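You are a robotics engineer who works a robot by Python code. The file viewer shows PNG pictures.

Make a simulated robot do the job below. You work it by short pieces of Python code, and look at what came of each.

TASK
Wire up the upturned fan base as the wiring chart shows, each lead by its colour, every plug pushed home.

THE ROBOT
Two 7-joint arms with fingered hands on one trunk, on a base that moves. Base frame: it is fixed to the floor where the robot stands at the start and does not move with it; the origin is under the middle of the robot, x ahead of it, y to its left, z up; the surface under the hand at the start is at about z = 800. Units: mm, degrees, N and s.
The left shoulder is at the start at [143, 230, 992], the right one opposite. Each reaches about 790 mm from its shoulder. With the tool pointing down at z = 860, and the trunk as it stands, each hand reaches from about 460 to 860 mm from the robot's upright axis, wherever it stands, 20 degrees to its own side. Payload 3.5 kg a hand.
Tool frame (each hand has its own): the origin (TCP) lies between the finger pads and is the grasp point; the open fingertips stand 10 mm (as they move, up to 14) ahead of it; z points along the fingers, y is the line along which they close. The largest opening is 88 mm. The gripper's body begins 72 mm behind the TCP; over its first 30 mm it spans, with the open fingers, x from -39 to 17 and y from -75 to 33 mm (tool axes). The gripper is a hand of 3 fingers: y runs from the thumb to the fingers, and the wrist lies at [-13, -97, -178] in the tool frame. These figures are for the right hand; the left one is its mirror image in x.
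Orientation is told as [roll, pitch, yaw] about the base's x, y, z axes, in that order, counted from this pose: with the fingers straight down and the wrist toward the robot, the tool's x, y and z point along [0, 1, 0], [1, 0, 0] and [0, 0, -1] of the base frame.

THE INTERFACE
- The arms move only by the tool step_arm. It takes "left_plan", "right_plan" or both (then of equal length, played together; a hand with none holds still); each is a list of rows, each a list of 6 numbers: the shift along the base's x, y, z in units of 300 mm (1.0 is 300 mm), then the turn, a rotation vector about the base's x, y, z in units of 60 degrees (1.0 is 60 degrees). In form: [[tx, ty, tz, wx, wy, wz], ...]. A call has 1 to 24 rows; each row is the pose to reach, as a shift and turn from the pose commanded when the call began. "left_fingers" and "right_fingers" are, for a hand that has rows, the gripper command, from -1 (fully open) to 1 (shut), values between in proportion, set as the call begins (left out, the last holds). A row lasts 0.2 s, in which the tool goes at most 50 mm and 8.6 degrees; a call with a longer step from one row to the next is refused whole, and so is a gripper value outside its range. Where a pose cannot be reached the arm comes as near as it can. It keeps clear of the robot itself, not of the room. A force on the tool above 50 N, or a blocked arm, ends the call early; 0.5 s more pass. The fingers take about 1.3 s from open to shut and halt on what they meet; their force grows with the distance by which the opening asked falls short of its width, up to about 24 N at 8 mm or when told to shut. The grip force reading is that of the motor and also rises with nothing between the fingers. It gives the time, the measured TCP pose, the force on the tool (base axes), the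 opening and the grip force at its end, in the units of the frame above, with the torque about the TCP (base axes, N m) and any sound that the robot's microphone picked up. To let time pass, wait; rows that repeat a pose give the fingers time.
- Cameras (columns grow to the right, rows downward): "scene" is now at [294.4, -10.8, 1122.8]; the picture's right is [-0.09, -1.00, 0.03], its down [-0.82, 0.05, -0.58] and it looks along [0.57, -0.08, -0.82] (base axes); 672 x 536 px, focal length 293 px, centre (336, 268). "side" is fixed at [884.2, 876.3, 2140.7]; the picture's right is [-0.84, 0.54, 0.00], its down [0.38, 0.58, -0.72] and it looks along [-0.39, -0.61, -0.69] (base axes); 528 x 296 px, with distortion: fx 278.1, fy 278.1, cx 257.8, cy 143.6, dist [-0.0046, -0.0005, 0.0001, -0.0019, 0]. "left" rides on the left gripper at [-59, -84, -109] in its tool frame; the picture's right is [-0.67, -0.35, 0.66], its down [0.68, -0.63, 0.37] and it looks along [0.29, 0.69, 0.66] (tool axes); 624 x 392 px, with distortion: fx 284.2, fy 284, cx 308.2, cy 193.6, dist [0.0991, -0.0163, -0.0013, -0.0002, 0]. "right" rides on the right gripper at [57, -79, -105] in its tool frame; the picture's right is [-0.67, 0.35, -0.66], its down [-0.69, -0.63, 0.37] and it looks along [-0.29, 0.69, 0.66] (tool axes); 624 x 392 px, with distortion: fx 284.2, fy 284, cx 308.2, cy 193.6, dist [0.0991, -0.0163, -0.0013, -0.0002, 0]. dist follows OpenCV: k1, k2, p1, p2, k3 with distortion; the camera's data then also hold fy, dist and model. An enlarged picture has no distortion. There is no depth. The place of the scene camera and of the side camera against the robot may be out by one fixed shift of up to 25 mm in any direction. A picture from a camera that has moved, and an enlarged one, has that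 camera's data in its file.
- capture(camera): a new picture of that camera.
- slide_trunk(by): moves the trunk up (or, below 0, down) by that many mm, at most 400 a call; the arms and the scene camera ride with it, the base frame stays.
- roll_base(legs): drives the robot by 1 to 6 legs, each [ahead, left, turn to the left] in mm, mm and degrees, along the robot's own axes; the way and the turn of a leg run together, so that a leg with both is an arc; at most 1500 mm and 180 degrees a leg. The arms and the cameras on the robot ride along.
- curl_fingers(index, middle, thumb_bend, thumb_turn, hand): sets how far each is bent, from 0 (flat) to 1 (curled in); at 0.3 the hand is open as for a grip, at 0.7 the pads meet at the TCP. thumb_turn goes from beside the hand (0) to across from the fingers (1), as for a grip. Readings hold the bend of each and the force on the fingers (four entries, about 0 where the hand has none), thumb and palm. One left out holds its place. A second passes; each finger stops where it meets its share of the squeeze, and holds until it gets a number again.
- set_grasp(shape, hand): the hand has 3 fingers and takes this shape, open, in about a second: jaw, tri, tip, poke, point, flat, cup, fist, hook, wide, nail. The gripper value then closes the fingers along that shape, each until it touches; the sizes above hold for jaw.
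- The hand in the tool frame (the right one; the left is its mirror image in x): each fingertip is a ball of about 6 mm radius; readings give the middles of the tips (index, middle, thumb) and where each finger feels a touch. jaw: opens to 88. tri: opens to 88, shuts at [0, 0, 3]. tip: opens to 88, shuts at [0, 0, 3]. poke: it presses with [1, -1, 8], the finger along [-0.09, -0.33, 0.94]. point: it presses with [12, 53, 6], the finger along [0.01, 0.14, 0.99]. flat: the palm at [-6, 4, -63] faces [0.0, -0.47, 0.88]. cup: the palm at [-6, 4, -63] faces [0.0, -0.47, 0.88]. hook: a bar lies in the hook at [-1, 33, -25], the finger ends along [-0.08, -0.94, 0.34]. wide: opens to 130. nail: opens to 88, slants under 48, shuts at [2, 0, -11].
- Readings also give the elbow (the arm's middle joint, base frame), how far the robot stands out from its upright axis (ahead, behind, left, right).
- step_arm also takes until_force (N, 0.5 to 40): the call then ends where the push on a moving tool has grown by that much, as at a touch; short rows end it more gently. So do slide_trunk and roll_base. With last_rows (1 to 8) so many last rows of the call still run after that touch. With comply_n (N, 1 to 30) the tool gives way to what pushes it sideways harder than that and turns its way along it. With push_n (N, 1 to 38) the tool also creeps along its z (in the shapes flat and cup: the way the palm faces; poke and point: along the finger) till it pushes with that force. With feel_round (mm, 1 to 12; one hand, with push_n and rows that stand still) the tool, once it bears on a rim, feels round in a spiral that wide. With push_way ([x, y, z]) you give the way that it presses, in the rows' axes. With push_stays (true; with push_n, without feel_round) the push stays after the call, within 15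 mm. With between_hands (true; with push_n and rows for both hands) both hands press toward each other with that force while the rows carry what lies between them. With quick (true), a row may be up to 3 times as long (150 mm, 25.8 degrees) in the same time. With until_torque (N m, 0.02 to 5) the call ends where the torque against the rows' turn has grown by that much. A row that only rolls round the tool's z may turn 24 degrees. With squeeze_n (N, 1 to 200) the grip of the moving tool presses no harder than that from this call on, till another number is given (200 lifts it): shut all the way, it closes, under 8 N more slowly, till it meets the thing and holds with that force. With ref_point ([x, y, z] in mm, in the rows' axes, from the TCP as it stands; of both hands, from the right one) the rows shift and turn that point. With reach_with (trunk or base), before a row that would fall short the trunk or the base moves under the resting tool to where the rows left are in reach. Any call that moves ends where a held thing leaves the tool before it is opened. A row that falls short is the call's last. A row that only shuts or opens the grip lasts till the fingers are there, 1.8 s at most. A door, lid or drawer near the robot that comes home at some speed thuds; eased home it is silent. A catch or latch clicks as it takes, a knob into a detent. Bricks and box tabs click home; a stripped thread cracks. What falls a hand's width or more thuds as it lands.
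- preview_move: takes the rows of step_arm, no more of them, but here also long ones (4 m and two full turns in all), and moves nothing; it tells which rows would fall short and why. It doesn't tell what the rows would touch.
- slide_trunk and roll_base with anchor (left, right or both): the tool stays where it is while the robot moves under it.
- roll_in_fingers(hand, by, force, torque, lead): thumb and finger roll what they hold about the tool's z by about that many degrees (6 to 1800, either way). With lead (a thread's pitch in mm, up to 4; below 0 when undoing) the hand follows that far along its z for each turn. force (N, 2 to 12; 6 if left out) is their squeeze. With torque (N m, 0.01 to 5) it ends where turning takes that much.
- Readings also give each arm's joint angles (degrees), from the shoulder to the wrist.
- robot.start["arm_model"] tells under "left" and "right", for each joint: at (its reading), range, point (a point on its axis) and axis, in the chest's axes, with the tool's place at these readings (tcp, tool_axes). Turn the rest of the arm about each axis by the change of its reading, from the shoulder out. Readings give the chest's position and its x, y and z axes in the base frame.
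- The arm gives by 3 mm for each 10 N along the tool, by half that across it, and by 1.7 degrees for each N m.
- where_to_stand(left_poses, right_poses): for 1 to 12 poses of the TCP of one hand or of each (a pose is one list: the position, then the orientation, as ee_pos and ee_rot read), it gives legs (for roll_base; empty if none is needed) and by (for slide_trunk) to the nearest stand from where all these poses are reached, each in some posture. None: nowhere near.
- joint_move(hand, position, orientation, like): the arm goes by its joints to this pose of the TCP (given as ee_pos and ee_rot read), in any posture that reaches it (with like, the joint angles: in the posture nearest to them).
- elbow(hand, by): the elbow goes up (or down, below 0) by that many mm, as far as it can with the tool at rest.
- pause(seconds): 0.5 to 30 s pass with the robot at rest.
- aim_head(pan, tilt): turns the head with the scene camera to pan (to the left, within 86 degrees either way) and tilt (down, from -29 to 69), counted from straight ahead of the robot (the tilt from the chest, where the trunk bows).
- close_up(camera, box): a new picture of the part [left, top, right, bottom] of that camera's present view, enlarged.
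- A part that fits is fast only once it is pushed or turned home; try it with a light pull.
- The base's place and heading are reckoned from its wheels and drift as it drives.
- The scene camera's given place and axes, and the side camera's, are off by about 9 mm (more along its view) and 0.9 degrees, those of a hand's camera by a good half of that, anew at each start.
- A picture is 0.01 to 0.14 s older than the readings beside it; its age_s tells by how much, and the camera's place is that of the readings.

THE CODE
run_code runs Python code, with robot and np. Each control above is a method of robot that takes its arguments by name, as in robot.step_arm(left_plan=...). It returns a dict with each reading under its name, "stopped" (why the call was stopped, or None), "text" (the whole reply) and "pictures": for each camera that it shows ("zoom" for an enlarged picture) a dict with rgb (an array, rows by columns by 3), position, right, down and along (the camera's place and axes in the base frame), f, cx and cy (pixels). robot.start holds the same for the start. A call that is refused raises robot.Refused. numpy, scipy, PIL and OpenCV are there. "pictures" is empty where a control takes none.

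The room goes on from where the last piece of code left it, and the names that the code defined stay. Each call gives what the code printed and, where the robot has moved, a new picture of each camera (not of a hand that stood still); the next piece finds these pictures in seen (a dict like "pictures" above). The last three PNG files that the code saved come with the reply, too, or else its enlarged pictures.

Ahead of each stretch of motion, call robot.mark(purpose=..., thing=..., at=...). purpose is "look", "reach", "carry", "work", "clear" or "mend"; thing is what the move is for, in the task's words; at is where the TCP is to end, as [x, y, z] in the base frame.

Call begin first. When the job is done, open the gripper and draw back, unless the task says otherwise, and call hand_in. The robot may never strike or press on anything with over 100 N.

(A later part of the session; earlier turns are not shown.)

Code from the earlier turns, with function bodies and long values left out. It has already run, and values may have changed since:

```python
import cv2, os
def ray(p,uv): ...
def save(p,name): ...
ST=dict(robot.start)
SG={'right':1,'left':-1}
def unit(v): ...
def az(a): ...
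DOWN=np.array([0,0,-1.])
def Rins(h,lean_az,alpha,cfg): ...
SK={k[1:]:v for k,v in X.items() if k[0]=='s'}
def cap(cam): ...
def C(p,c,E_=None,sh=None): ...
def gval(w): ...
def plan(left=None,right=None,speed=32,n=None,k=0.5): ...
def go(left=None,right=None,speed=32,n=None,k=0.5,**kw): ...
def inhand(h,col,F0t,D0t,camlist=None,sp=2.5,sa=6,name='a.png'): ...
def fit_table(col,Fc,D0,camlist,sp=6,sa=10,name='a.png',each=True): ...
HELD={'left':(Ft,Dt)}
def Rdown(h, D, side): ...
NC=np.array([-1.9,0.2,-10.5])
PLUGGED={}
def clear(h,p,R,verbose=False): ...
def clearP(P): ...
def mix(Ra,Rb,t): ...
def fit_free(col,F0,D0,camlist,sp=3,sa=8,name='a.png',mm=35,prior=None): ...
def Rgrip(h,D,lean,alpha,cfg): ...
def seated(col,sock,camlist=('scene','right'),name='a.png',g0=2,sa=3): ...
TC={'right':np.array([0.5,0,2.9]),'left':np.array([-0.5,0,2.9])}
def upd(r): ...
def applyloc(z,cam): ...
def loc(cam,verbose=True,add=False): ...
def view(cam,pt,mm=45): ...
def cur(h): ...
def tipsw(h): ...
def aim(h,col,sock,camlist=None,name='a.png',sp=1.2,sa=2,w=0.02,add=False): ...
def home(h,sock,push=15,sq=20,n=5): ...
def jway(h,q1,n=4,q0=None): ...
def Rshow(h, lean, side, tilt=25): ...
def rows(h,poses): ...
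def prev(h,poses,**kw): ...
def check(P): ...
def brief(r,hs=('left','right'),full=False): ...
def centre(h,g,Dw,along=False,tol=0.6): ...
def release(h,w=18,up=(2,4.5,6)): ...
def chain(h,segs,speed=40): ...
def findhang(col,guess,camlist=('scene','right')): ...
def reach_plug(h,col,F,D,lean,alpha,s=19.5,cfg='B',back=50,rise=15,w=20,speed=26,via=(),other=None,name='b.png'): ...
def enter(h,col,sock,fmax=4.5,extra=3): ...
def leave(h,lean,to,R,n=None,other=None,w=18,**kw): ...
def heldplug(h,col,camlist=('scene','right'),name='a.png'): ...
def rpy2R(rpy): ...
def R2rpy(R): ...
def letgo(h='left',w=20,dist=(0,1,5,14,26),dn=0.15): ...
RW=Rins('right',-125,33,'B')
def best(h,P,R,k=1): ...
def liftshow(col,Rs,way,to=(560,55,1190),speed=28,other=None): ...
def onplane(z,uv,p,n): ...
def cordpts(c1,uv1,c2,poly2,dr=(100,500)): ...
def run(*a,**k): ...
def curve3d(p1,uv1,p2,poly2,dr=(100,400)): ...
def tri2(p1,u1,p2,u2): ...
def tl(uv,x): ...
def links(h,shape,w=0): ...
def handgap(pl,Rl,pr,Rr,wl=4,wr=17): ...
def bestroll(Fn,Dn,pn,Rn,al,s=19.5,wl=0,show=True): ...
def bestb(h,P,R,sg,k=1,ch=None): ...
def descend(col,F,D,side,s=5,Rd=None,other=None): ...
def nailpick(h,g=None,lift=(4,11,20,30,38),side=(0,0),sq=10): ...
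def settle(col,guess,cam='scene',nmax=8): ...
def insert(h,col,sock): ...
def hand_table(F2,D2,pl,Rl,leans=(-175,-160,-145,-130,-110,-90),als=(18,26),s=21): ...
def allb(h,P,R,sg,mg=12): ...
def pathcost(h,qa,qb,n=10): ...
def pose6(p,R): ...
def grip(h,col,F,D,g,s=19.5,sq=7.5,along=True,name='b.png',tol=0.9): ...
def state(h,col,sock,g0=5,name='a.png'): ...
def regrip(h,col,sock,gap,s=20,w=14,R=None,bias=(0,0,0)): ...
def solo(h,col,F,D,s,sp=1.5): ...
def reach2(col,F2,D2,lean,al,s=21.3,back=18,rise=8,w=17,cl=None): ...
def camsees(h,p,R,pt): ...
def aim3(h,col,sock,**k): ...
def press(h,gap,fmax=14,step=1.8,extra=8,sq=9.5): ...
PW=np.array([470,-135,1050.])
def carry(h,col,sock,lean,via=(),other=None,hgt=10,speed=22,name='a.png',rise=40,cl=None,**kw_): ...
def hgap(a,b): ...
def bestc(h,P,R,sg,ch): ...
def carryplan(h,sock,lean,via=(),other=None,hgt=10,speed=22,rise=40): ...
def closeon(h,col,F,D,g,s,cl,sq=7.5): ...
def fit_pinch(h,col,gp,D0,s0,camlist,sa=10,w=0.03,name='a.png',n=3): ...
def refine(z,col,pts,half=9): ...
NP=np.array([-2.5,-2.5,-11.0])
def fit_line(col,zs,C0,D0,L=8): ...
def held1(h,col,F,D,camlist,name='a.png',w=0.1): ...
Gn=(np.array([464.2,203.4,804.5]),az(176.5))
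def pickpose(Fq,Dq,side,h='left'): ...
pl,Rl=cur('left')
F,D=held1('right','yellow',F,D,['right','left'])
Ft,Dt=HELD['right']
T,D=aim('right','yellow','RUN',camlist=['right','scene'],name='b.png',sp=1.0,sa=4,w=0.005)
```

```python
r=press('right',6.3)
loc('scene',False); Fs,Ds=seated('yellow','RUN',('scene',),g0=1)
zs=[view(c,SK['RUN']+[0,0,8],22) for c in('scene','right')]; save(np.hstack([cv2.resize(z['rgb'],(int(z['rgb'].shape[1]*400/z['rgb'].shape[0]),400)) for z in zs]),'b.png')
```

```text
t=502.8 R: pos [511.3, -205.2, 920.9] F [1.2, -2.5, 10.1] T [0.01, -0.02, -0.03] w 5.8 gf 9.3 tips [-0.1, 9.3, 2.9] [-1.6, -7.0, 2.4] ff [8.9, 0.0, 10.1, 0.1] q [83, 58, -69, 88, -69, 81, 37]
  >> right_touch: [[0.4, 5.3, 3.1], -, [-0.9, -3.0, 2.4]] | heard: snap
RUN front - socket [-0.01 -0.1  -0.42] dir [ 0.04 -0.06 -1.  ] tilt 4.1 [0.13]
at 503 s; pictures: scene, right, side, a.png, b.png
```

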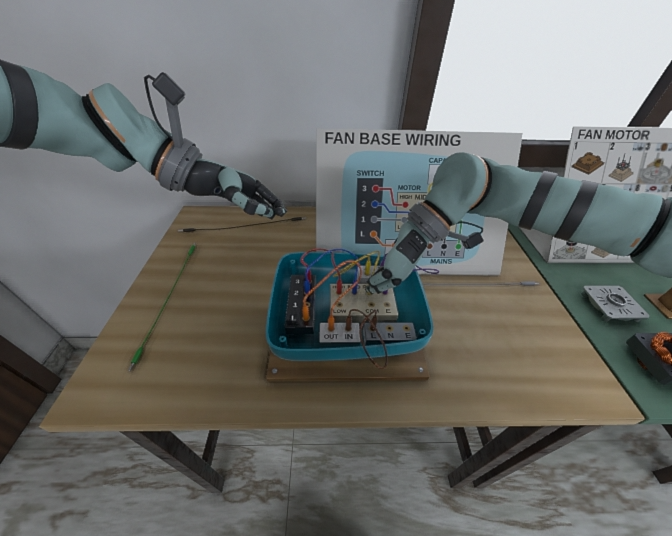

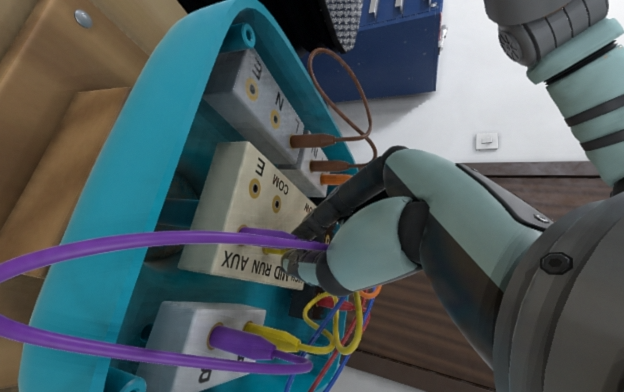

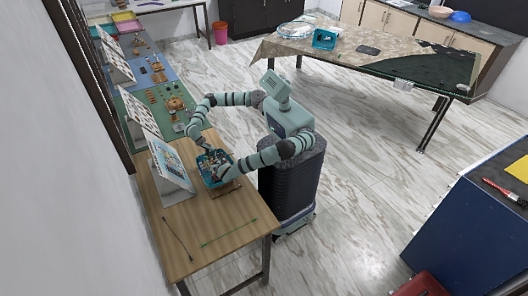

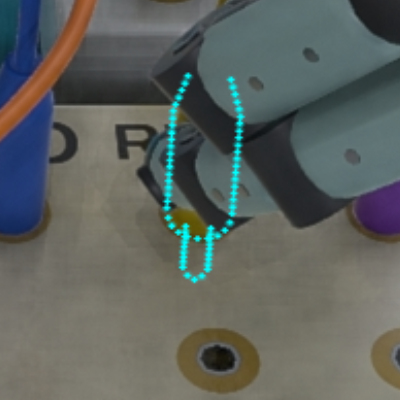

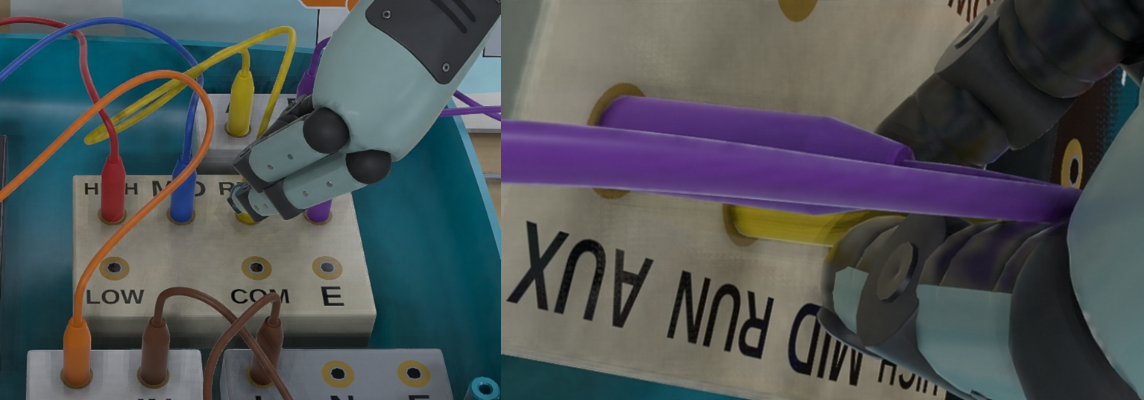

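```python
PLUGGED['RUN']='yellow'; HELD.clear()
Pq,Rd=pickpose(*Gn,1); Ph=Pq+[0,0,45]
so=bestb('left',Ph,Rd,1,k=4); print(so,ST['left_joint angles'],PW,R2rpy(RW))
q1=so[0][0]
for w in jway('left',q1,14): print(np.round(w[0]),np.round(w[1][:,2],2),clear('left',*w))
print(bestb('left',np.array([505,40,1190.]),Rshow('left',85,1,15),1,k=4))
```

```text
[([106, 64, -116, 111, -136, 104, -57], 28), ([120, 57, -134, 111, -122, 88, -47], 13), ([89, 68, -94, 111, -154, 122, -70], 10)] [130.0, 53.5, -132.2, 85.4, 2.4, 63.0, 168.7] [ 470. -135. 1050.] [-33.   0. 145.]
[ 484.  -45. 1026.] [-0.74 -0.49 -0.46] (103.9, 'plugs', 'finger')
[461. -19. 994.] [-0.74 -0.25 -0.62] (89.1, 'rim', 'finger')
[444.  11. 964.] [-0.67 -0.02 -0.74] (73.3, 'rim', 'finger')
[433.  41. 939.] [-0.53  0.16 -0.83] (64.4, 'rim', 'finger')
[429.  71. 917.] [-0.35  0.29 -0.89] (67.9, 'rim', 'finger')
[429.  98. 899.] [-0.15  0.35 -0.92] (85.0, 'rim', 'finger')
[433. 121. 883.] [ 0.02  0.34 -0.94] (110.0, 'rim', 'palm')
[439. 140. 871.] [ 0.16  0.28 -0.95] (99.1, 'table', 'finger')
[446. 155. 860.] [ 0.25  0.18 -0.95] (89.4, 'table', 'finger')
[452. 168. 852.] [ 0.27  0.08 -0.96] (82.3, 'table', 'finger')
[458. 178. 846.] [ 0.24 -0.01 -0.97] (77.7, 'table', 'finger')
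[463. 186. 841.] [ 0.17 -0.06 -0.98] (75.4, 'table', 'thumb')
[466. 194. 838.] [ 0.08 -0.06 -1.  ] (70.0, 'table', 'thumb')
[470. 202. 837.] [-0.01 -0.   -1.  ] (65.9, 'table', 'thumb')
[([50, 76, -12, 114, -82, 46, -127], 30), ([60, 87, -30, 114, -61, 33, -134], 30), ([47, 63, -1, 114, -97, 61, -127], 30), ([96, 95, -73, 114, -29, 23, -156], 16)]
at 503 s; pictures: none, as the robot has not moved
```

```python
robot.mark(purpose='clear',thing='yellow lead in RUN',at=[float(v) for v in PW])
release('right',16); p0,Ra=cur('right')
r=go(right=[(p0+[-7,-9,40],Ra),(np.array([490,-195,1020.]),mix(Ra,RW,0.5)),(PW+[0,-15,0],RW)],speed=24,k=0.8)
robot.mark(purpose='reach',thing='green lead',at=[float(v) for v in Pq])
Ph=Pq+[0,0,36]
r=robot.joint_move(hand='left',position=[float(v) for v in Ph],orientation=[float(v) for v in R2rpy(Rd)],like=[float(v) for v in q1]); upd(r); brief(r,['left'])
loc('scene'); 
o=fit_table('green',*Gn,['left','scene'],sp=3,sa=5)
for k in('A','RUN'): seated('yellow',k,('scene','right'),name='b.png',g0=1)
```

```text
t=505.9 R: pos [469.4, -148.8, 1051.3] F [0.6, -0.5, -0.4] T [0.02, -0.01, -0.01] w 18.5 gf 0.0 tips [0.5, 13.8, 3.1] [0.3, -14.1, 2.0] ff [0.0, 0.1, 0.1, 0.0] q [95, 60, -63, 100, -67, 78, 59]
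t=509.4 L: pos [468.1, 202.8, 831.0] F [0.2, 0.4, -0.5] T [0.03, 0.03, 0.0] w 22.5 gf 0.0 tips [-2.0, 17.5, -11.3] [-1.9, -17.9, -11.2] ff [0.0, 0.0, 0.0, 0.0] q [106, 64, -117, 112, -136, 103, -54]
 loc scene 4 sockets: shift [-0.03  0.08 -0.25] turn [ 0.03  0.07 -0.  ]
green left [463.75 202.16 804.5 ] az 176.4 [0.92]
green scene [463.46 203.49 804.5 ] az 176.1 [0.7]
A front - socket [0.13 0.49 0.24] dir [ 0.07 -0.01 -1.  ] tilt 4.2 [0.47]
RUN front - socket [ 0.11 -0.04 -0.42] dir [ 0.03 -0.01 -1.  ] tilt 2.0 [0.57]
at 509 s; pictures: scene, right, left, side, a.png, b.png
```

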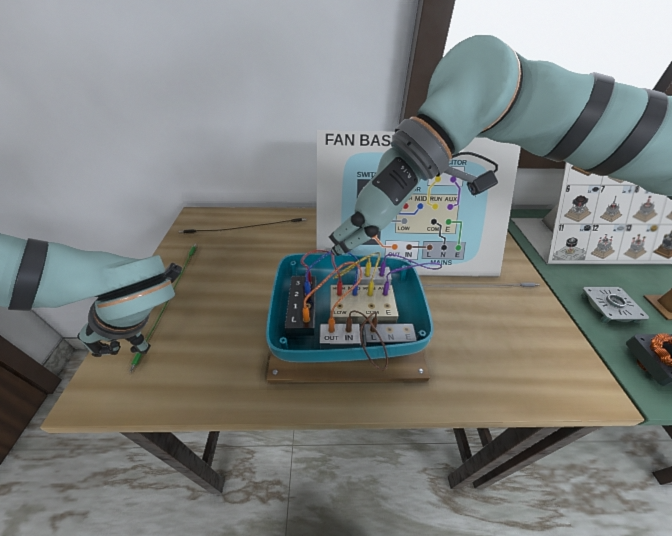

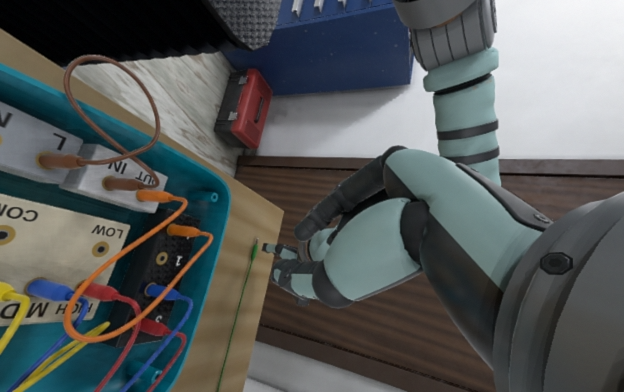

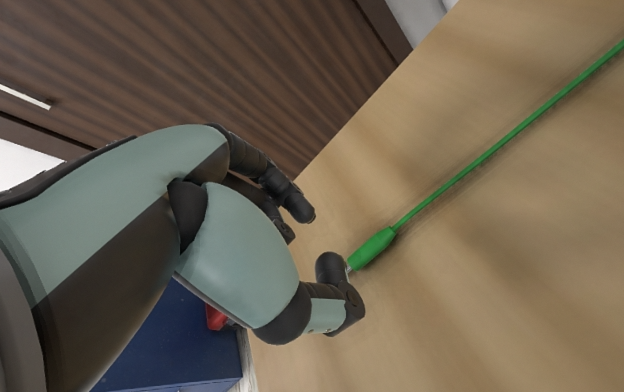

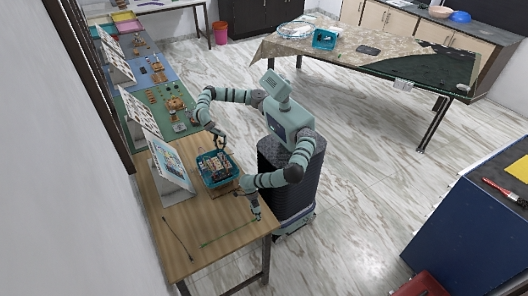

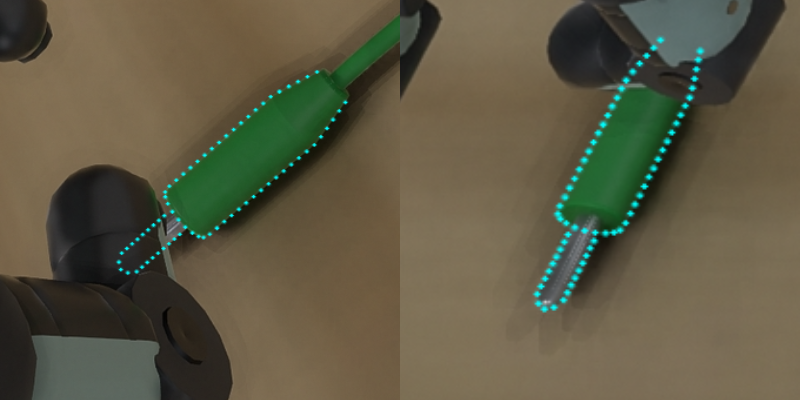

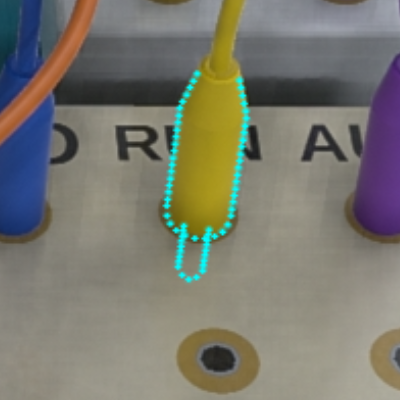

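```python
F,D=o['left'][:2]
def descend2(h,col,F,D,Rd,s=5.5,w=19,z=796.5):
    Pt=F-s*D-Rd@(NC*[SG['left']*SG[h],1,1]); Pt[2]=z
    r=run(plan(**{h:[(Pt+[0,0,14],Rd),(Pt,Rd)]},speed=16,k=0.8),quiet=True,**{h[0]+'f':gval(w)})
    o=fit_table(col,F,D,[h],sp=1.5,sa=3,name='b.png'); p,R=cur(h); g=R.T@(o[h][0]-s*o[h][1]-p); print('grip pt in tool',g,'tips',ST[h+'_fingertips'],ST[h+'_ee_pos'],ST[h+'_joint angles']); return g,o[h][0],o[h][1]
g,F,D=descend2('left','green',F,D,Rdown('left',D,1))
```

```text
green left [463.77 201.45 804.5 ] az 176.3 [0.85]
grip pt in tool [-3.25 -0.67 -6.89] tips [[-2.3, 14.7, -11.6], [7.5, -2.3, -40.1], [-2.3, -15.7, -12.4]] [466.1, 202.0, 797.6] [101.5, 61.1, -117.5, 110.3, -138.9, 100.4, -50.3]
at 510 s; pictures: scene, left, side, b.png
```

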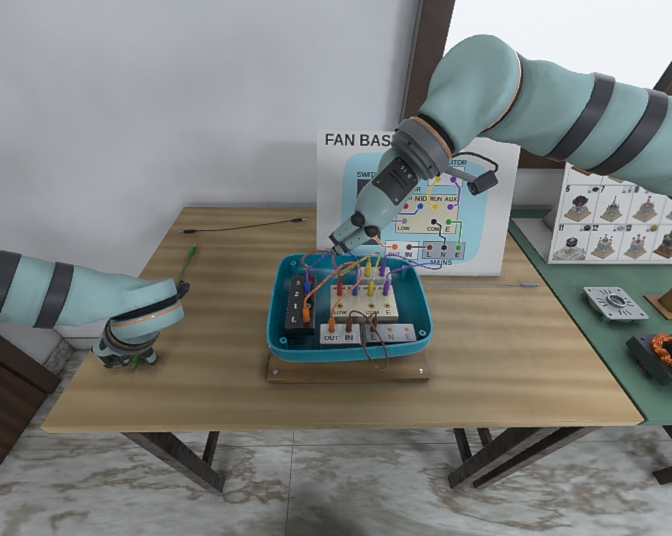

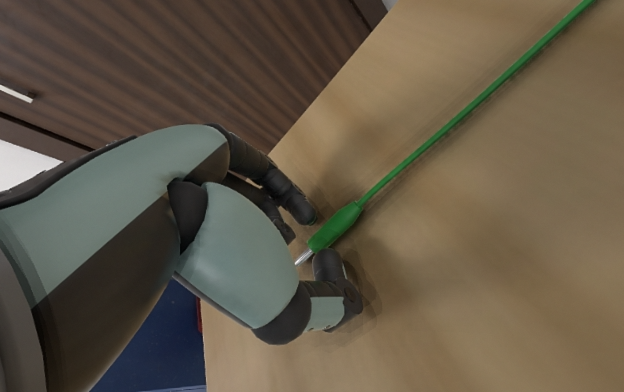

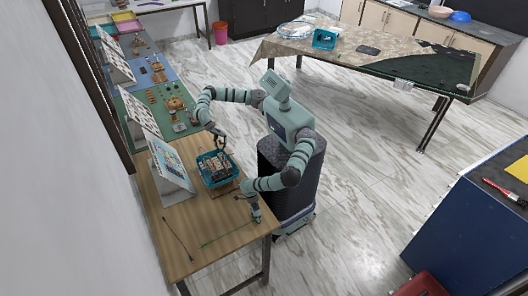

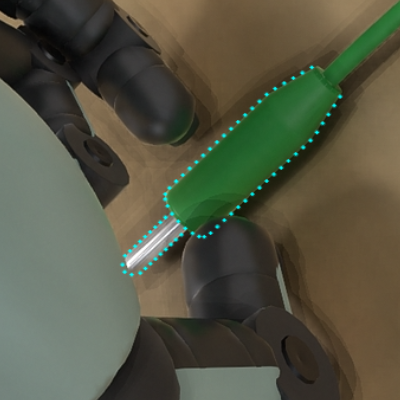

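```python
r=nailpick('left',g,side=(12,0),sq=8)
HELD['left']=inhand('left','green',np.array([3.5,-1,-8.]),np.array([1.,0,0]),camlist=['left','scene'])
```

```text
shift [1.05 0.06 0.  ]
t=511.2 L: pos [468.0, 202.4, 795.1] F [-0.2, -0.3, 1.6] T [0.0, 0.02, 0.01] w 19.0 gf 0.0 tips [-2.7, 14.7, -9.4] [-2.3, -15.7, -12.4] ff [0.8, 0.0, 0.0, 0.1] q [101, 61, -117, 110, -139, 100, -50]
  >> left_touch: [[-5.3, 11.5, -3.9], -, -]
t=513.4 L: pos [467.1, 202.2, 794.1] F [-1.2, 0.0, 4.3] T [0.04, -0.04, 0.02] w 6.0 gf 5.8 tips [-3.1, 5.7, -10.6] [-2.2, -10.8, -12.0] ff [6.8, 0.0, 5.3, 0.1] q [101, 61, -117, 110, -139, 100, -50]
  >> left_mean force: [0.09, 0.07, 3.98] | left_touch: [[-4.0, 5.2, -8.5], -, [-2.8, -5.6, -10.9]]
t=514.9 L: pos [480.3, 202.9, 831.2] F [-0.7, 0.6, 0.6] T [-0.02, 0.0, 0.03] w 3.6 gf 8.1 tips [-2.4, 6.3, -9.8] [-2.7, -9.0, -12.1] ff [6.4, 0.0, 6.3, 0.1] q [106, 63, -117, 110, -136, 102, -55]
  >> left_touch: [[-1.6, 3.1, -9.5], -, [-2.3, -5.5, -10.5]]
in hand: front [ 4.42 -1.06 -9.94] dir [1.   0.08 0.02] alpha 89.0 q [0.69, 0.48] | world tip [461.89 204.05 840.77] dir [-0.99  0.14 -0.02]
at 515 s; pictures: scene, left, side, a.png
```

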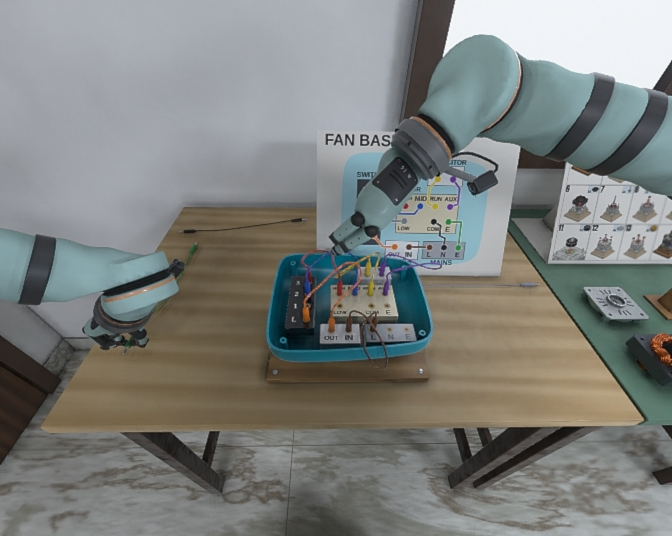

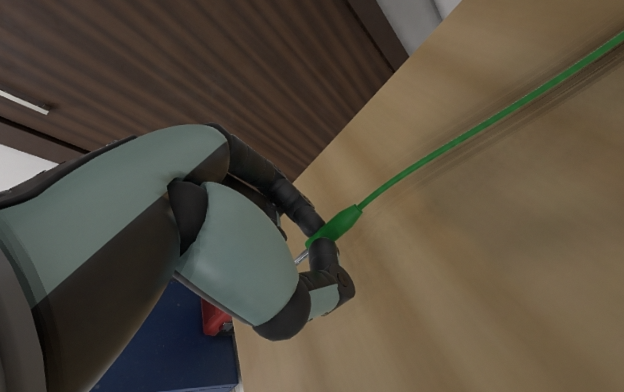

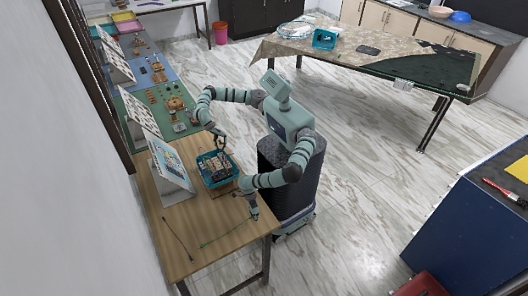

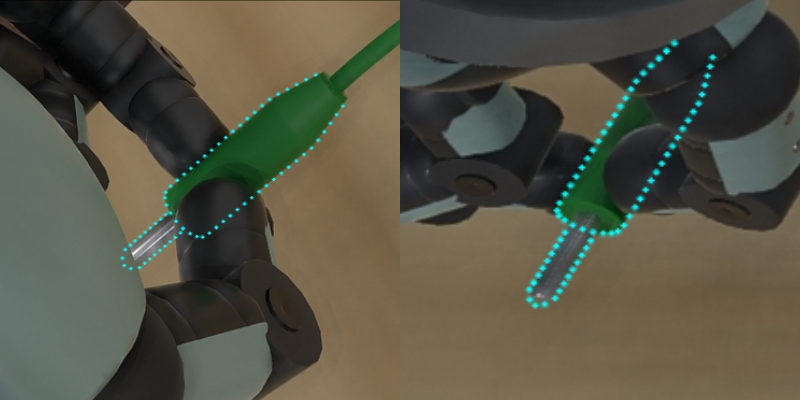

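```python
Rs=Rshow('left',84,1,15); p0,Ra=cur('left')
way=[((560,195,940),0.12),((600,165,1050),0.42),((560,95,1145),0.8)]
W=[(np.array(p,float),mix(Ra,Rs,t)) for p,t in way]+[(np.array([505,40,1190.]),Rs)]
P_=plan(left=W,speed=26,k=0.7); far=np.array([744,185,805.])
for p,R in P_['left'][::2]:
    tail=p+R@np.array([-26,-3,-10.]); v=far-tail; h=tail[2]-805
    hor=min(np.linalg.norm(v[:2]),np.sqrt(max(0,245**2-h**2))); far=np.r_[tail[:2]+unit(np.r_[v[:2],0])[:2]*hor,805 if h<245 else tail[2]-245]
    print(np.round(p),'z',np.round(R[:,2],2),'to far plug in tool',np.round(R.T@unit(far-tail),2),np.round(far))
print(check(P_),min(handgap(*a,*cur('right'),4,18) for a in P_['left']))
```

```text
[486. 202. 839.] z [ 0.01 -0.01 -1.  ] to far plug in tool [-0.98  0.02  0.2 ] [744. 185. 805.]
[504. 201. 863.] z [ 0.04 -0.04 -1.  ] to far plug in tool [-0.94  0.07  0.35] [744. 185. 805.]
[529. 198. 898.] z [ 0.07 -0.08 -0.99] to far plug in tool [-0.82  0.15  0.55] [744. 185. 805.]
[558. 193. 942.] z [ 0.12 -0.16 -0.98] to far plug in tool [-0.6   0.27  0.75] [744. 185. 805.]
[577. 183. 986.] z [ 0.18 -0.29 -0.94] to far plug in tool [-0.28  0.44  0.85] [741. 185. 805.]
[ 591.  171. 1027.] z [ 0.22 -0.44 -0.87] to far plug in tool [0.32 0.35 0.88] [640. 167. 805.]
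[ 593.  154. 1064.] z [ 0.23 -0.58 -0.78] to far plug in tool [0.56 0.28 0.78] [606. 145. 842.]
[ 581.  133. 1094.] z [ 0.2  -0.71 -0.67] to far plug in tool [0.69 0.27 0.67] [590. 125. 874.]
[ 570.  112. 1122.] z [ 0.15 -0.82 -0.56] to far plug in tool [0.8  0.23 0.56] [575. 107. 904.]
[ 555.   91. 1147.] z [ 0.08 -0.89 -0.45] to far plug in tool [0.88 0.17 0.45] [558.  89. 929.]
[ 534.   69. 1166.] z [ 0.01 -0.93 -0.36] to far plug in tool [0.93 0.1  0.36] [534.  69. 949.]
[ 516.   51. 1181.] z [-0.06 -0.95 -0.3 ] to far plug in tool [0.95 0.04 0.3 ] [514.  53. 964.]
[ 505.   40. 1190.] z [-0.1  -0.96 -0.26] to far plug in tool [ 0.97 -0.    0.26] [502.  43. 973.]
every row is in reach 190.31582661247595
at 515 s; pictures: scene, side
```

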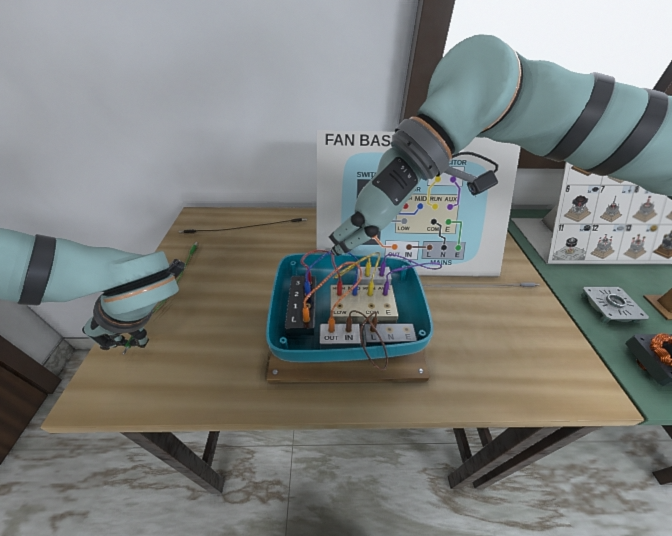

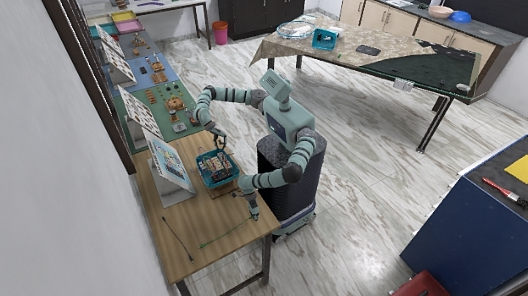

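```python
robot.mark(purpose='carry',thing='green lead',at=[505.,40.,1190.])
r=liftshow('green',Rs,[((565,195,940),0.12),((612,168,1045),0.42),((562,95,1145),0.8)],to=(505,40,1190),speed=25)
guess=np.array([505,15,965.]); print(settle('green',guess)); print(findhang('green',guess))
```

```text
t=521.3 L: pos [504.2, 40.6, 1191.4] F [-0.2, 0.2, -0.1] T [0.02, 0.03, 0.02] w 3.1 gf 8.6 tips [-3.1, 4.9, -11.3] [-2.7, -9.0, -12.1] ff [5.7, 0.0, 5.3, 0.0] q [85, 94, -58, 114, -39, 27, -148]
  >> left_touch: [[-2.3, 1.9, -7.9], -, [-2.0, -5.8, -9.3]]
[233. 262.] [4.33 7.56]
[237. 271.] [0.83 2.18]
[237. 271.] [0. 0.]
True
  scene expected [229.03 276.96] found [236.73 270.99]
  right expected [281.05 283.29] found [272.81 284.9 ]
(array([509.94,   2.7 , 965.55]), [np.float64(4.790192637601132), np.float64(4.790192637601082)])
at 526 s; pictures: scene, left, side
```

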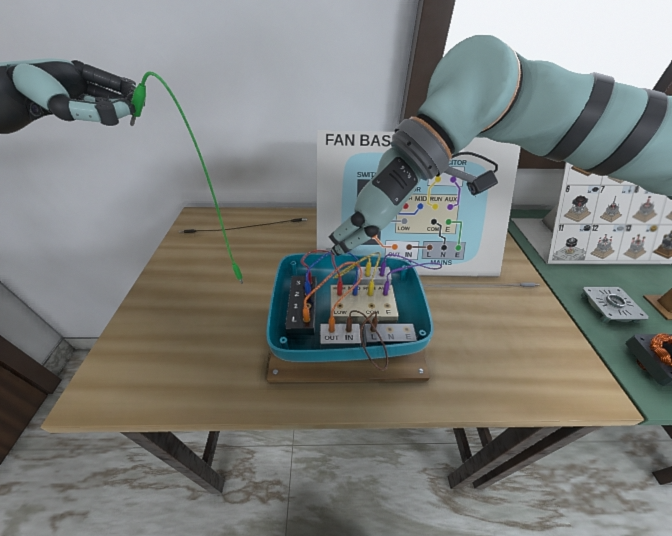

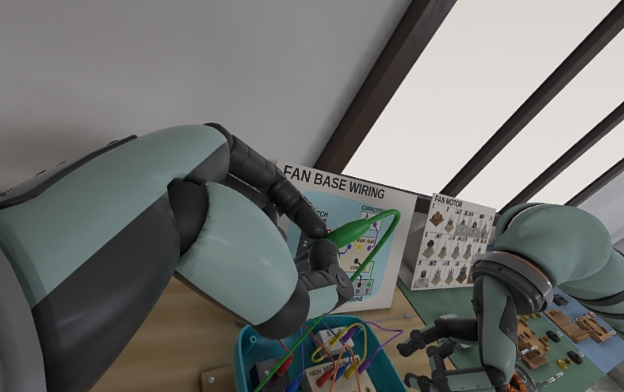

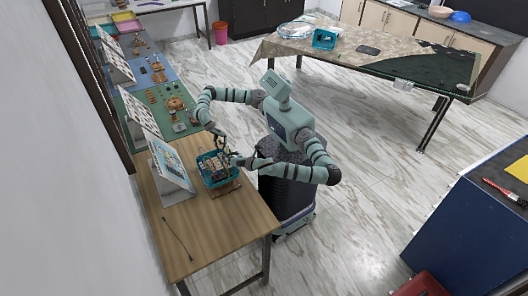

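```python
for c in('scene','right','left'): loc(c)
pS=applyloc(C(cap('scene'),'scene'),'scene'); o_,d_=ray(pS,np.array([236.7,271.])); c0=o_+d_*((508-o_[0])/d_[0]); print(c0)
F,D=fit_free('green',c0+[0,0,-12],DOWN,['scene','side','right','left'],sp=5,sa=6)
```

```text
loc scene 4 sockets: shift [ 0.01  0.06 -0.26] turn [0.03 0.07 0.  ]
 loc right 2 sockets: shift [0.49 0.83 0.25] turn [ 0.02 -0.01 -0.01]
 loc left no sockets
[508.     2.86 972.79]
green front [506.45   0.8  960.29] dir [ 0.05 -0.05 -1.  ] tilt 4.1 [0.97, 0.5, 0.58]
at 526 s; pictures: a.png
```

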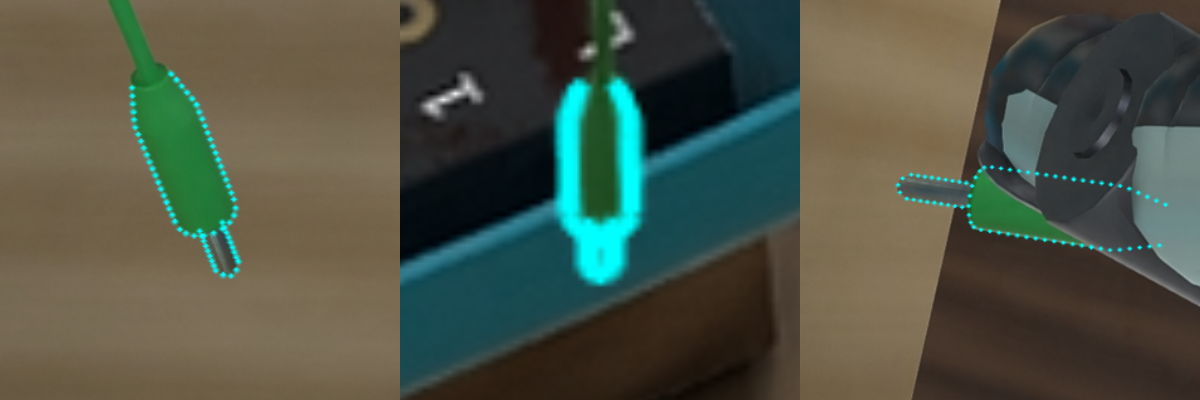

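```python
Fp,Dp=F.copy(),D.copy()
F,D,g=reach_plug('right','green',F,D,-120,33,s=19.5,w=19)
print('prior in tool',cur('right')[1].T@(Fp-19.5*Dp-cur('right')[0]))
```

```text
t=528.3 R: pos [504.6, 1.3, 979.6] F [-0.2, 0.1, 1.0] T [0.01, -0.02, 0.01] w 20.6 gf 0.0 tips [0.3, 15.5, 2.6] [0.2, -16.5, 1.2] ff [0.0, 0.1, 0.0, 0.0] q [100, 30, -72, 76, -75, 74, 56]
  >> left_touch: [[-0.4, 2.0, -6.0], -, [0.6, -5.6, -6.3]]
 loc right no sockets
 loc scene 4 sockets: shift [ 0.    0.06 -0.25] turn [ 0.03  0.06 -0.  ]
grip point in tool [0.23 0.93 0.85] dir [0.55 0.   0.84] q [1.08, 0.48] world front [505.01   0.93 959.25] dir [ 0.05 -0.05 -1.  ]
prior in tool [-0.73 -0.49  0.33]
at 528 s; pictures: scene, right, side, b.png
```

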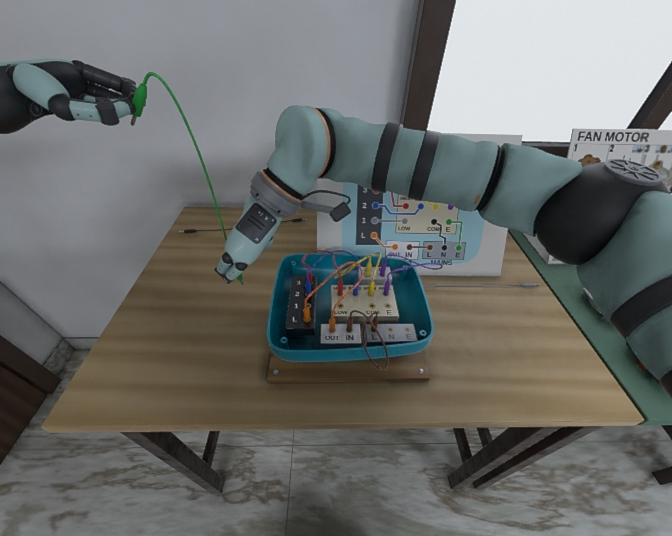

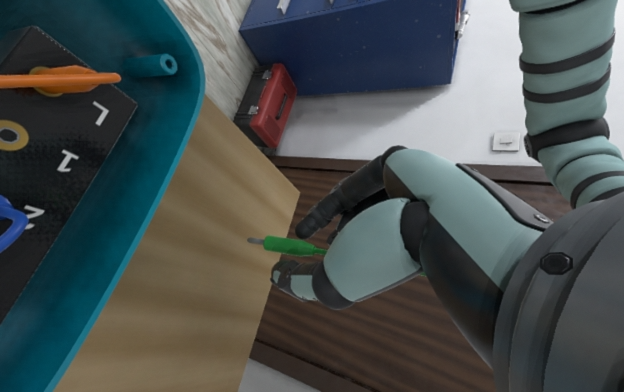

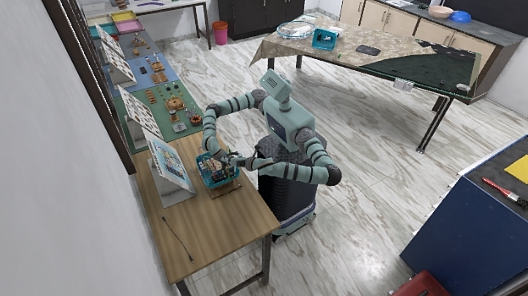

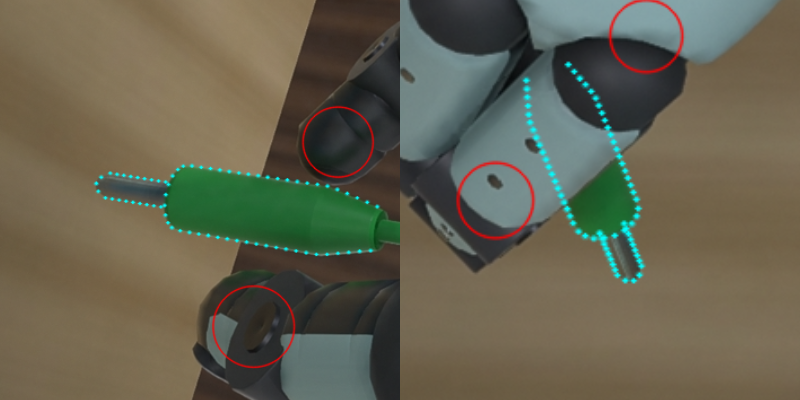

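```python
F,D,g=grip('right','green',F,D,g,s=19.5)
```

```text
loc right 1 sockets: shift [-0.8   1.55  0.47] turn [0.03 0.02 0.  ]
 loc scene 4 sockets: shift [ 0.01  0.08 -0.26] turn [0.03 0.06 0.  ]
grip point in tool [ 2.38 -1.39  2.84] dir [ 0.54 -0.    0.84] q [1.05, 0.34] world front [503.82   0.34 958.94] dir [ 0.06 -0.05 -1.  ]
 loc right no sockets
 loc scene 4 sockets: shift [ 0.    0.07 -0.26] turn [ 0.03  0.06 -0.  ]
grip point in tool [-0.98  0.73  2.57] dir [0.55 0.01 0.83] q [1.05, 0.47] world front [502.09  -0.05 959.95] dir [ 0.05 -0.05 -1.  ]
t=530.9 R: pos [500.7, -1.1, 981.1] F [-1.3, 0.4, -0.8] T [-0.01, -0.03, 0.02] w 5.6 gf 7.6 tips [1.3, 6.5, 3.3] [0.0, -10.3, 1.6] ff [5.7, 0.0, 6.0, 0.0] q [100, 30, -72, 76, -75, 74, 56]
  >> left_touch: [[0.2, 1.8, -5.0], -, [1.1, -6.0, -5.7]] | right_mean force: [0.06, -0.07, -0.15] | right_touch: [[1.3, 5.1, 3.9], -, [-0.3, -4.2, 2.6]]
 loc right no sockets
 loc scene 4 sockets: shift [ 0.    0.07 -0.25] turn [ 0.03  0.06 -0.  ]
grip point in tool [-0.63 -1.22  2.94] dir [ 0.56 -0.06  0.82] q [0.86, 0.49] world front [504.74  -1.87 959.71] dir [ 0.09 -0.1  -0.99]
axis at z=2.9: [-0.66 -1.22  2.9 ] s = 19.6
at 531 s; pictures: scene, right, side, b.png
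```

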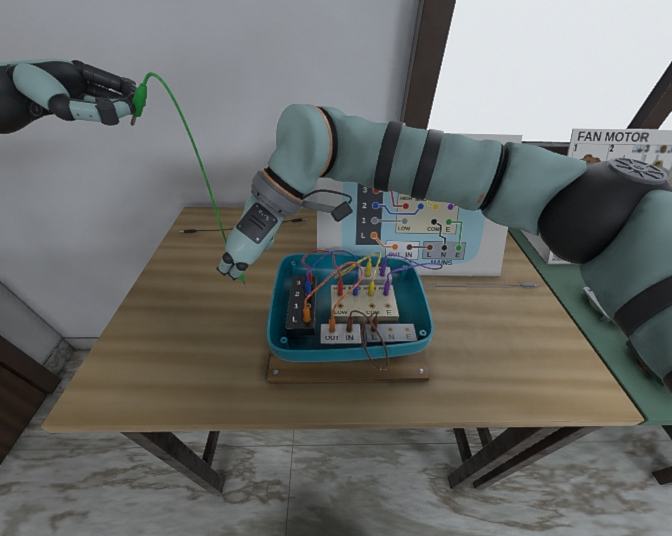

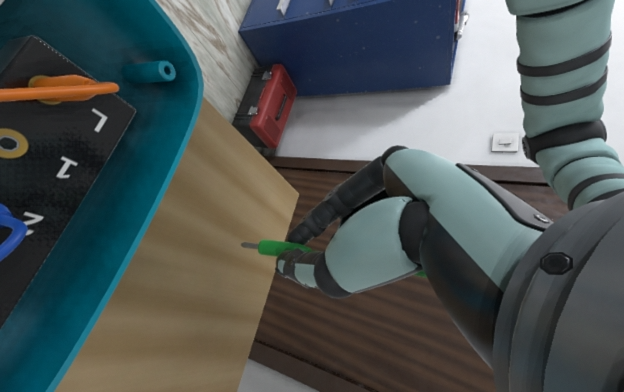

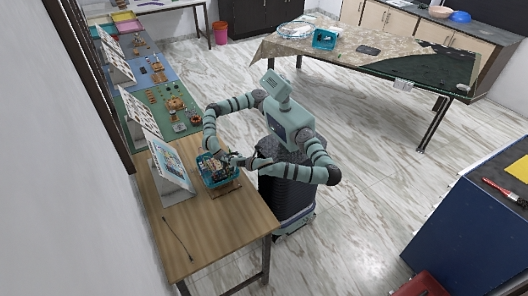

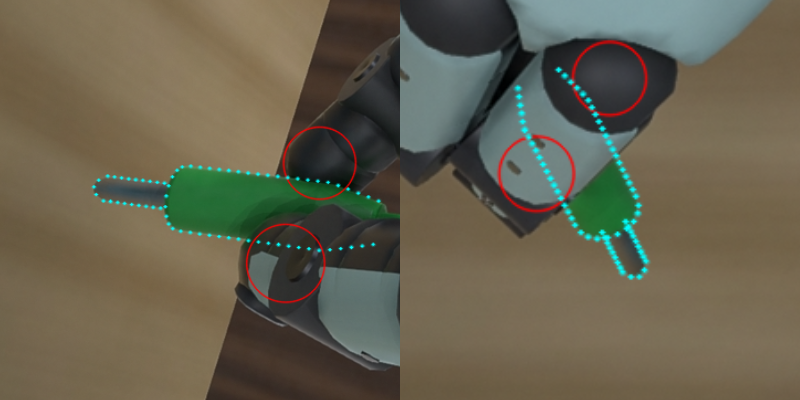

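```python
print(ST['left_fingertips'],ST['left_grip_width'],ST['left_grip_force'],ST['left_finger forces'])
p,R=cur('left'); F1,D1=fit_free('green',p+R@np.array([4,-2,-5.]),R@unit([0.95,0,-0.3]),['scene','left','side'],sp=3,sa=10,name='a.png'); print(R.T@(F1-p),R.T@D1)
zs=[view(c,p,25) for c in('scene','left','side')]; save(np.hstack([cv2.resize(np.clip(z['rgb']*1.3,0,255).astype(np.uint8),(int(z['rgb'].shape[1]*400/z['rgb'].shape[0]),400)) for z in zs]),'b.png')
```

```text
[[-3.0, 5.4, -9.2], [7.1, -1.7, -48.6], [-1.7, -10.4, -11.3]] 0.5 8.1 [6.7, 0.0, 0.1, 0.0, 6.7, 0.1]
green front [ 504.01   50.69 1187.75] dir [ 0.09  0.61 -0.79] tilt 38.1 [0.93, 0.4, 0.17]
[ 4.45 -2.48 -8.31] [ 0.92  0.02 -0.39]
at 531 s; pictures: a.png, b.png
```

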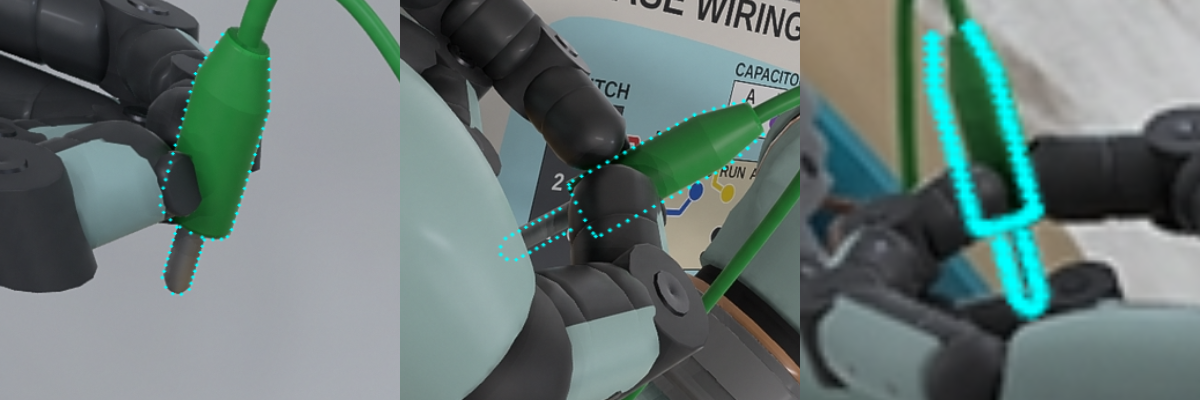

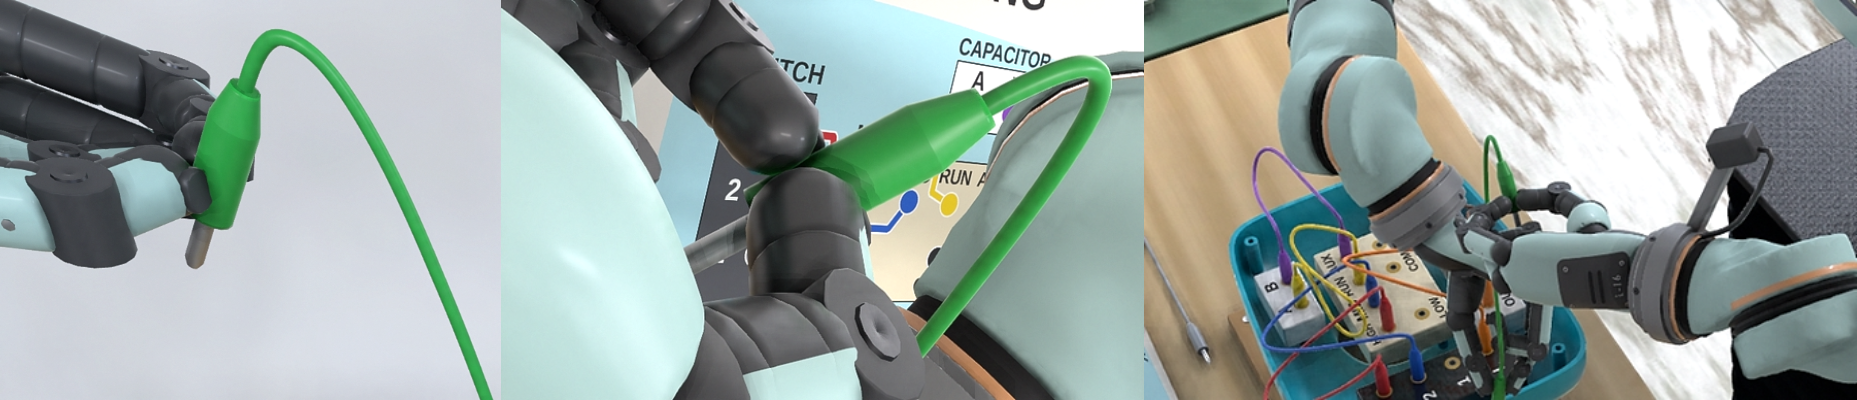

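```python
Cq=np.array([475,-118,1052.])
for lean,tilt in((84,15),(75,15),(65,15),(55,15),(65,5)):
    Rl=Rshow('left',lean,1,tilt); pq=Cq-Rl@NP; row_=[]
    for Dq in(unit([0,0,-1.]),unit(DOWN*0.87-az(lean)*0.5)):
        Fq=Cq+[0,0,-48]+30*Dq
        row_.append([round(handgap(pq,Rl,Fq-19*Dq-Rgrip('right',Dq,l,32,'B')@TC['right'],Rgrip('right',Dq,l,32,'B'),0,17)) for l in(-120,-135,-150,-165)])
    print(lean,tilt,row_,bestb('left',pq,Rl,1,k=2),bestb('left',np.array([510,15,1025.])-Rl@NP,Rl,1,k=2))
```

```text
84 15 [[0, -3, -6, -11], [-9, -13, -19, -16]] [([116, 64, -113, 125, 134, 30, 34], 19), ([43, 38, -25, 125, -141, 54, -108], 19)] [([38, 66, -27, 115, -84, 28, -138], 29), ([73, 82, -75, 115, 28, 10, 133], 29)]
75 15 [[3, -1, -4, -8], [-10, -10, -15, -18]] [([73, 63, -63, 119, -118, 13, -85], 25), ([110, 65, -107, 119, 106, 18, 64], 25)] [([96, 80, -102, 108, 29, 29, 125], 36), ([117, 75, -129, 108, 50, 40, 105], 18)]
65 15 [[6, 1, -2, -5], [-12, -10, -12, -18]] [([104, 64, -101, 111, 45, 19, 120], 33), ([59, 52, -42, 111, -85, 35, -140], 32)] [([91, 76, -95, 99, 7, 42, 137], 35), ([111, 73, -121, 99, 27, 49, 119], 26)]
55 15 [[10, 5, 0, -3], [-14, -10, -9, -14]] [([115, 59, -115, 103, 35, 39, 121], 32), ([100, 62, -95, 103, 11, 32, 143], 29)] [([88, 71, -90, 90, -7, 58, 139], 33), ([105, 69, -114, 90, 10, 62, 125], 33)]
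65 5 [[6, 1, -3, -5], [-12, -10, -10, -13]] [([99, 63, -99, 110, 53, 28, 109], 34), ([82, 63, -78, 110, 21, 17, 140], 32)] [([85, 74, -91, 97, 13, 48, 131], 41), ([103, 72, -117, 97, 30, 56, 116], 30)]
at 531 s; pictures: none, as the robot has not moved
```

```python
HELD['left']=(R.T@(F1-p),R.T@D1)
pl,Rl=cur('left'); pr_,Rr_=cur('right')
Rn=Rgrip('left',unit(DOWN*0.92-az(80)*0.39),80,81,'A'); print(Rn[:,2],bestb('left',np.array([505,20,1000.]),Rn,1,k=3),bestb('left',np.array([505,20,1000.]),Rn,-1,k=3))
WL=[(np.array([508,85,1120.]),mix(Rl,Rn,0.3)),(np.array([508,70,1040.]),mix(Rl,Rn,0.75)),(np.array([505,22,1003.]),Rn)]
WR=[(np.array([503,-45,1060.]),Rr_),(np.array([505,-42,1150.]),Rr_),(np.array([506,-10,1212.]),Rr_)]
P_=plan(left=WL,right=WR,speed=22,k=0.8)
for a,b in zip(P_['left'],P_['right']):
    tl=a[0]+a[1]@(HELD['left'][0]-30*HELD['left'][1]); tr=b[0]+b[1]@(HELD['right'][0]-30*HELD['right'][1])
    print(np.round(a[0]),np.round(b[0]),'gap %.0f span %.0f'%(hgap(a,b),np.linalg.norm(tl-tr)))
print(clearP(P_),check(P_))
```

```text
[-0.17 -0.96  0.24] [([51, 71, -63, 104, 32, 41, 116], 40), ([71, 74, -89, 104, 47, 52, 101], 40), ([36, 64, -42, 104, 8, 34, 137], 35)] [([71, 74, -89, 104, -105, -52, -52], 40), ([51, 71, -63, 104, -127, -41, -43], 37), ([91, 72, -115, 104, -89, -66, -54], 32)]
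[ 506.   45. 1184.] [501.  -5. 988.] gap 115 span 213
[ 506.   52. 1173.] [ 501.  -12. 1001.] gap 122 span 193
[ 507.   62. 1157.] [ 502.  -22. 1019.] gap 117 span 169
[ 507.   73. 1139.] [ 502.  -34. 1041.] gap 121 span 149
[ 508.   80. 1116.] [ 503.  -42. 1067.] gap 118 span 132
[ 508.   79. 1090.] [ 504.  -44. 1095.] gap 115 span 118
[ 508.   75. 1065.] [ 504.  -43. 1124.] gap 120 span 122
[ 508.   67. 1042.] [ 505.  -39. 1151.] gap 138 span 139
[ 507.   52. 1026.] [ 505.  -30. 1173.] gap 154 span 155
[ 506.   38. 1015.] [ 506.  -21. 1192.] gap 170 span 171
[ 505.   28. 1007.] [ 506.  -14. 1205.] gap 186 span 187
[ 505.   22. 1003.] [ 506.  -10. 1212.] gap 195 span 197
{'left': (95.4, 'table', 'wrist'), 'right': (88.9, 'plugs', 'thumb')} every row is in reach
at 531 s; pictures: scene, side
```

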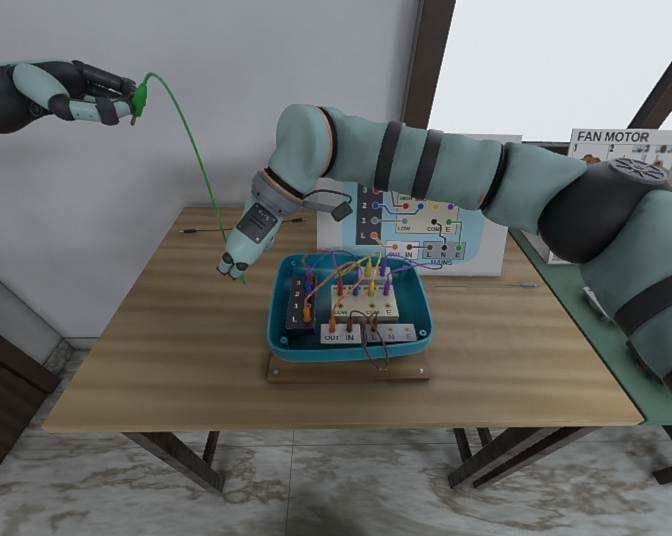

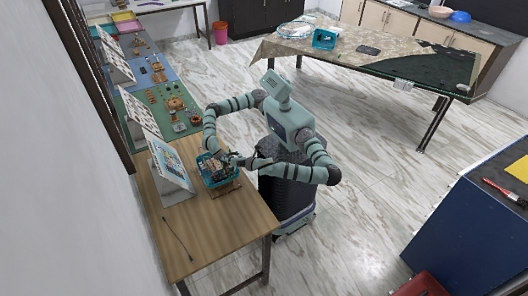

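```python
robot.mark(purpose='mend',thing='green lead: pinch its creeping plug afresh',at=[505.,22.,1003.])
r=run(P_)
```

```text
t=532.7 L: pos [506.2, 77.3, 1108.7] F [0.3, 0.4, 0.4] T [0.0, 0.02, 0.01] w 0.0 gf 8.1 tips [-5.0, 0.4, -11.2] [-2.1, -5.9, -12.5] ff [0.1, 0.0, 0.1, 0.0] q [42, 85, -27, 111, -26, 30, -174]
 R: pos [503.8, -44.7, 1077.3] F [0.8, -0.8, 0.1] T [0.04, 0.0, 0.02] w 5.1 gf 2.7 tips [1.1, 6.9, 3.5] [1.3, -9.8, 1.7] ff [2.6, 0.0, 2.8, 0.1] q [107, 38, -68, 77, -71, 84, 54]
  >> right_touch: [[0.0, 3.0, 3.8], -, [-0.2, -5.5, 3.1]] | stopped in row 7 (left hand): the held thing left the tool; the commanded pose is now the measured one
Traceback (most recent call last):
  File "code300", line 2, in <module>
    r=run(P_)
  File "code134", line 5, in run
    if r['stopped'] and 'left the tool' in str(r['stopped']): raise RuntimeError('held thing left the tool')
                                                              ^^^^^^^^^^^^^^^^^^^^^^^^^^^^^^^^^^^^^^^^^^^^^^
RuntimeError: held thing left the tool
at 533 s; pictures: scene, right, left, side
```

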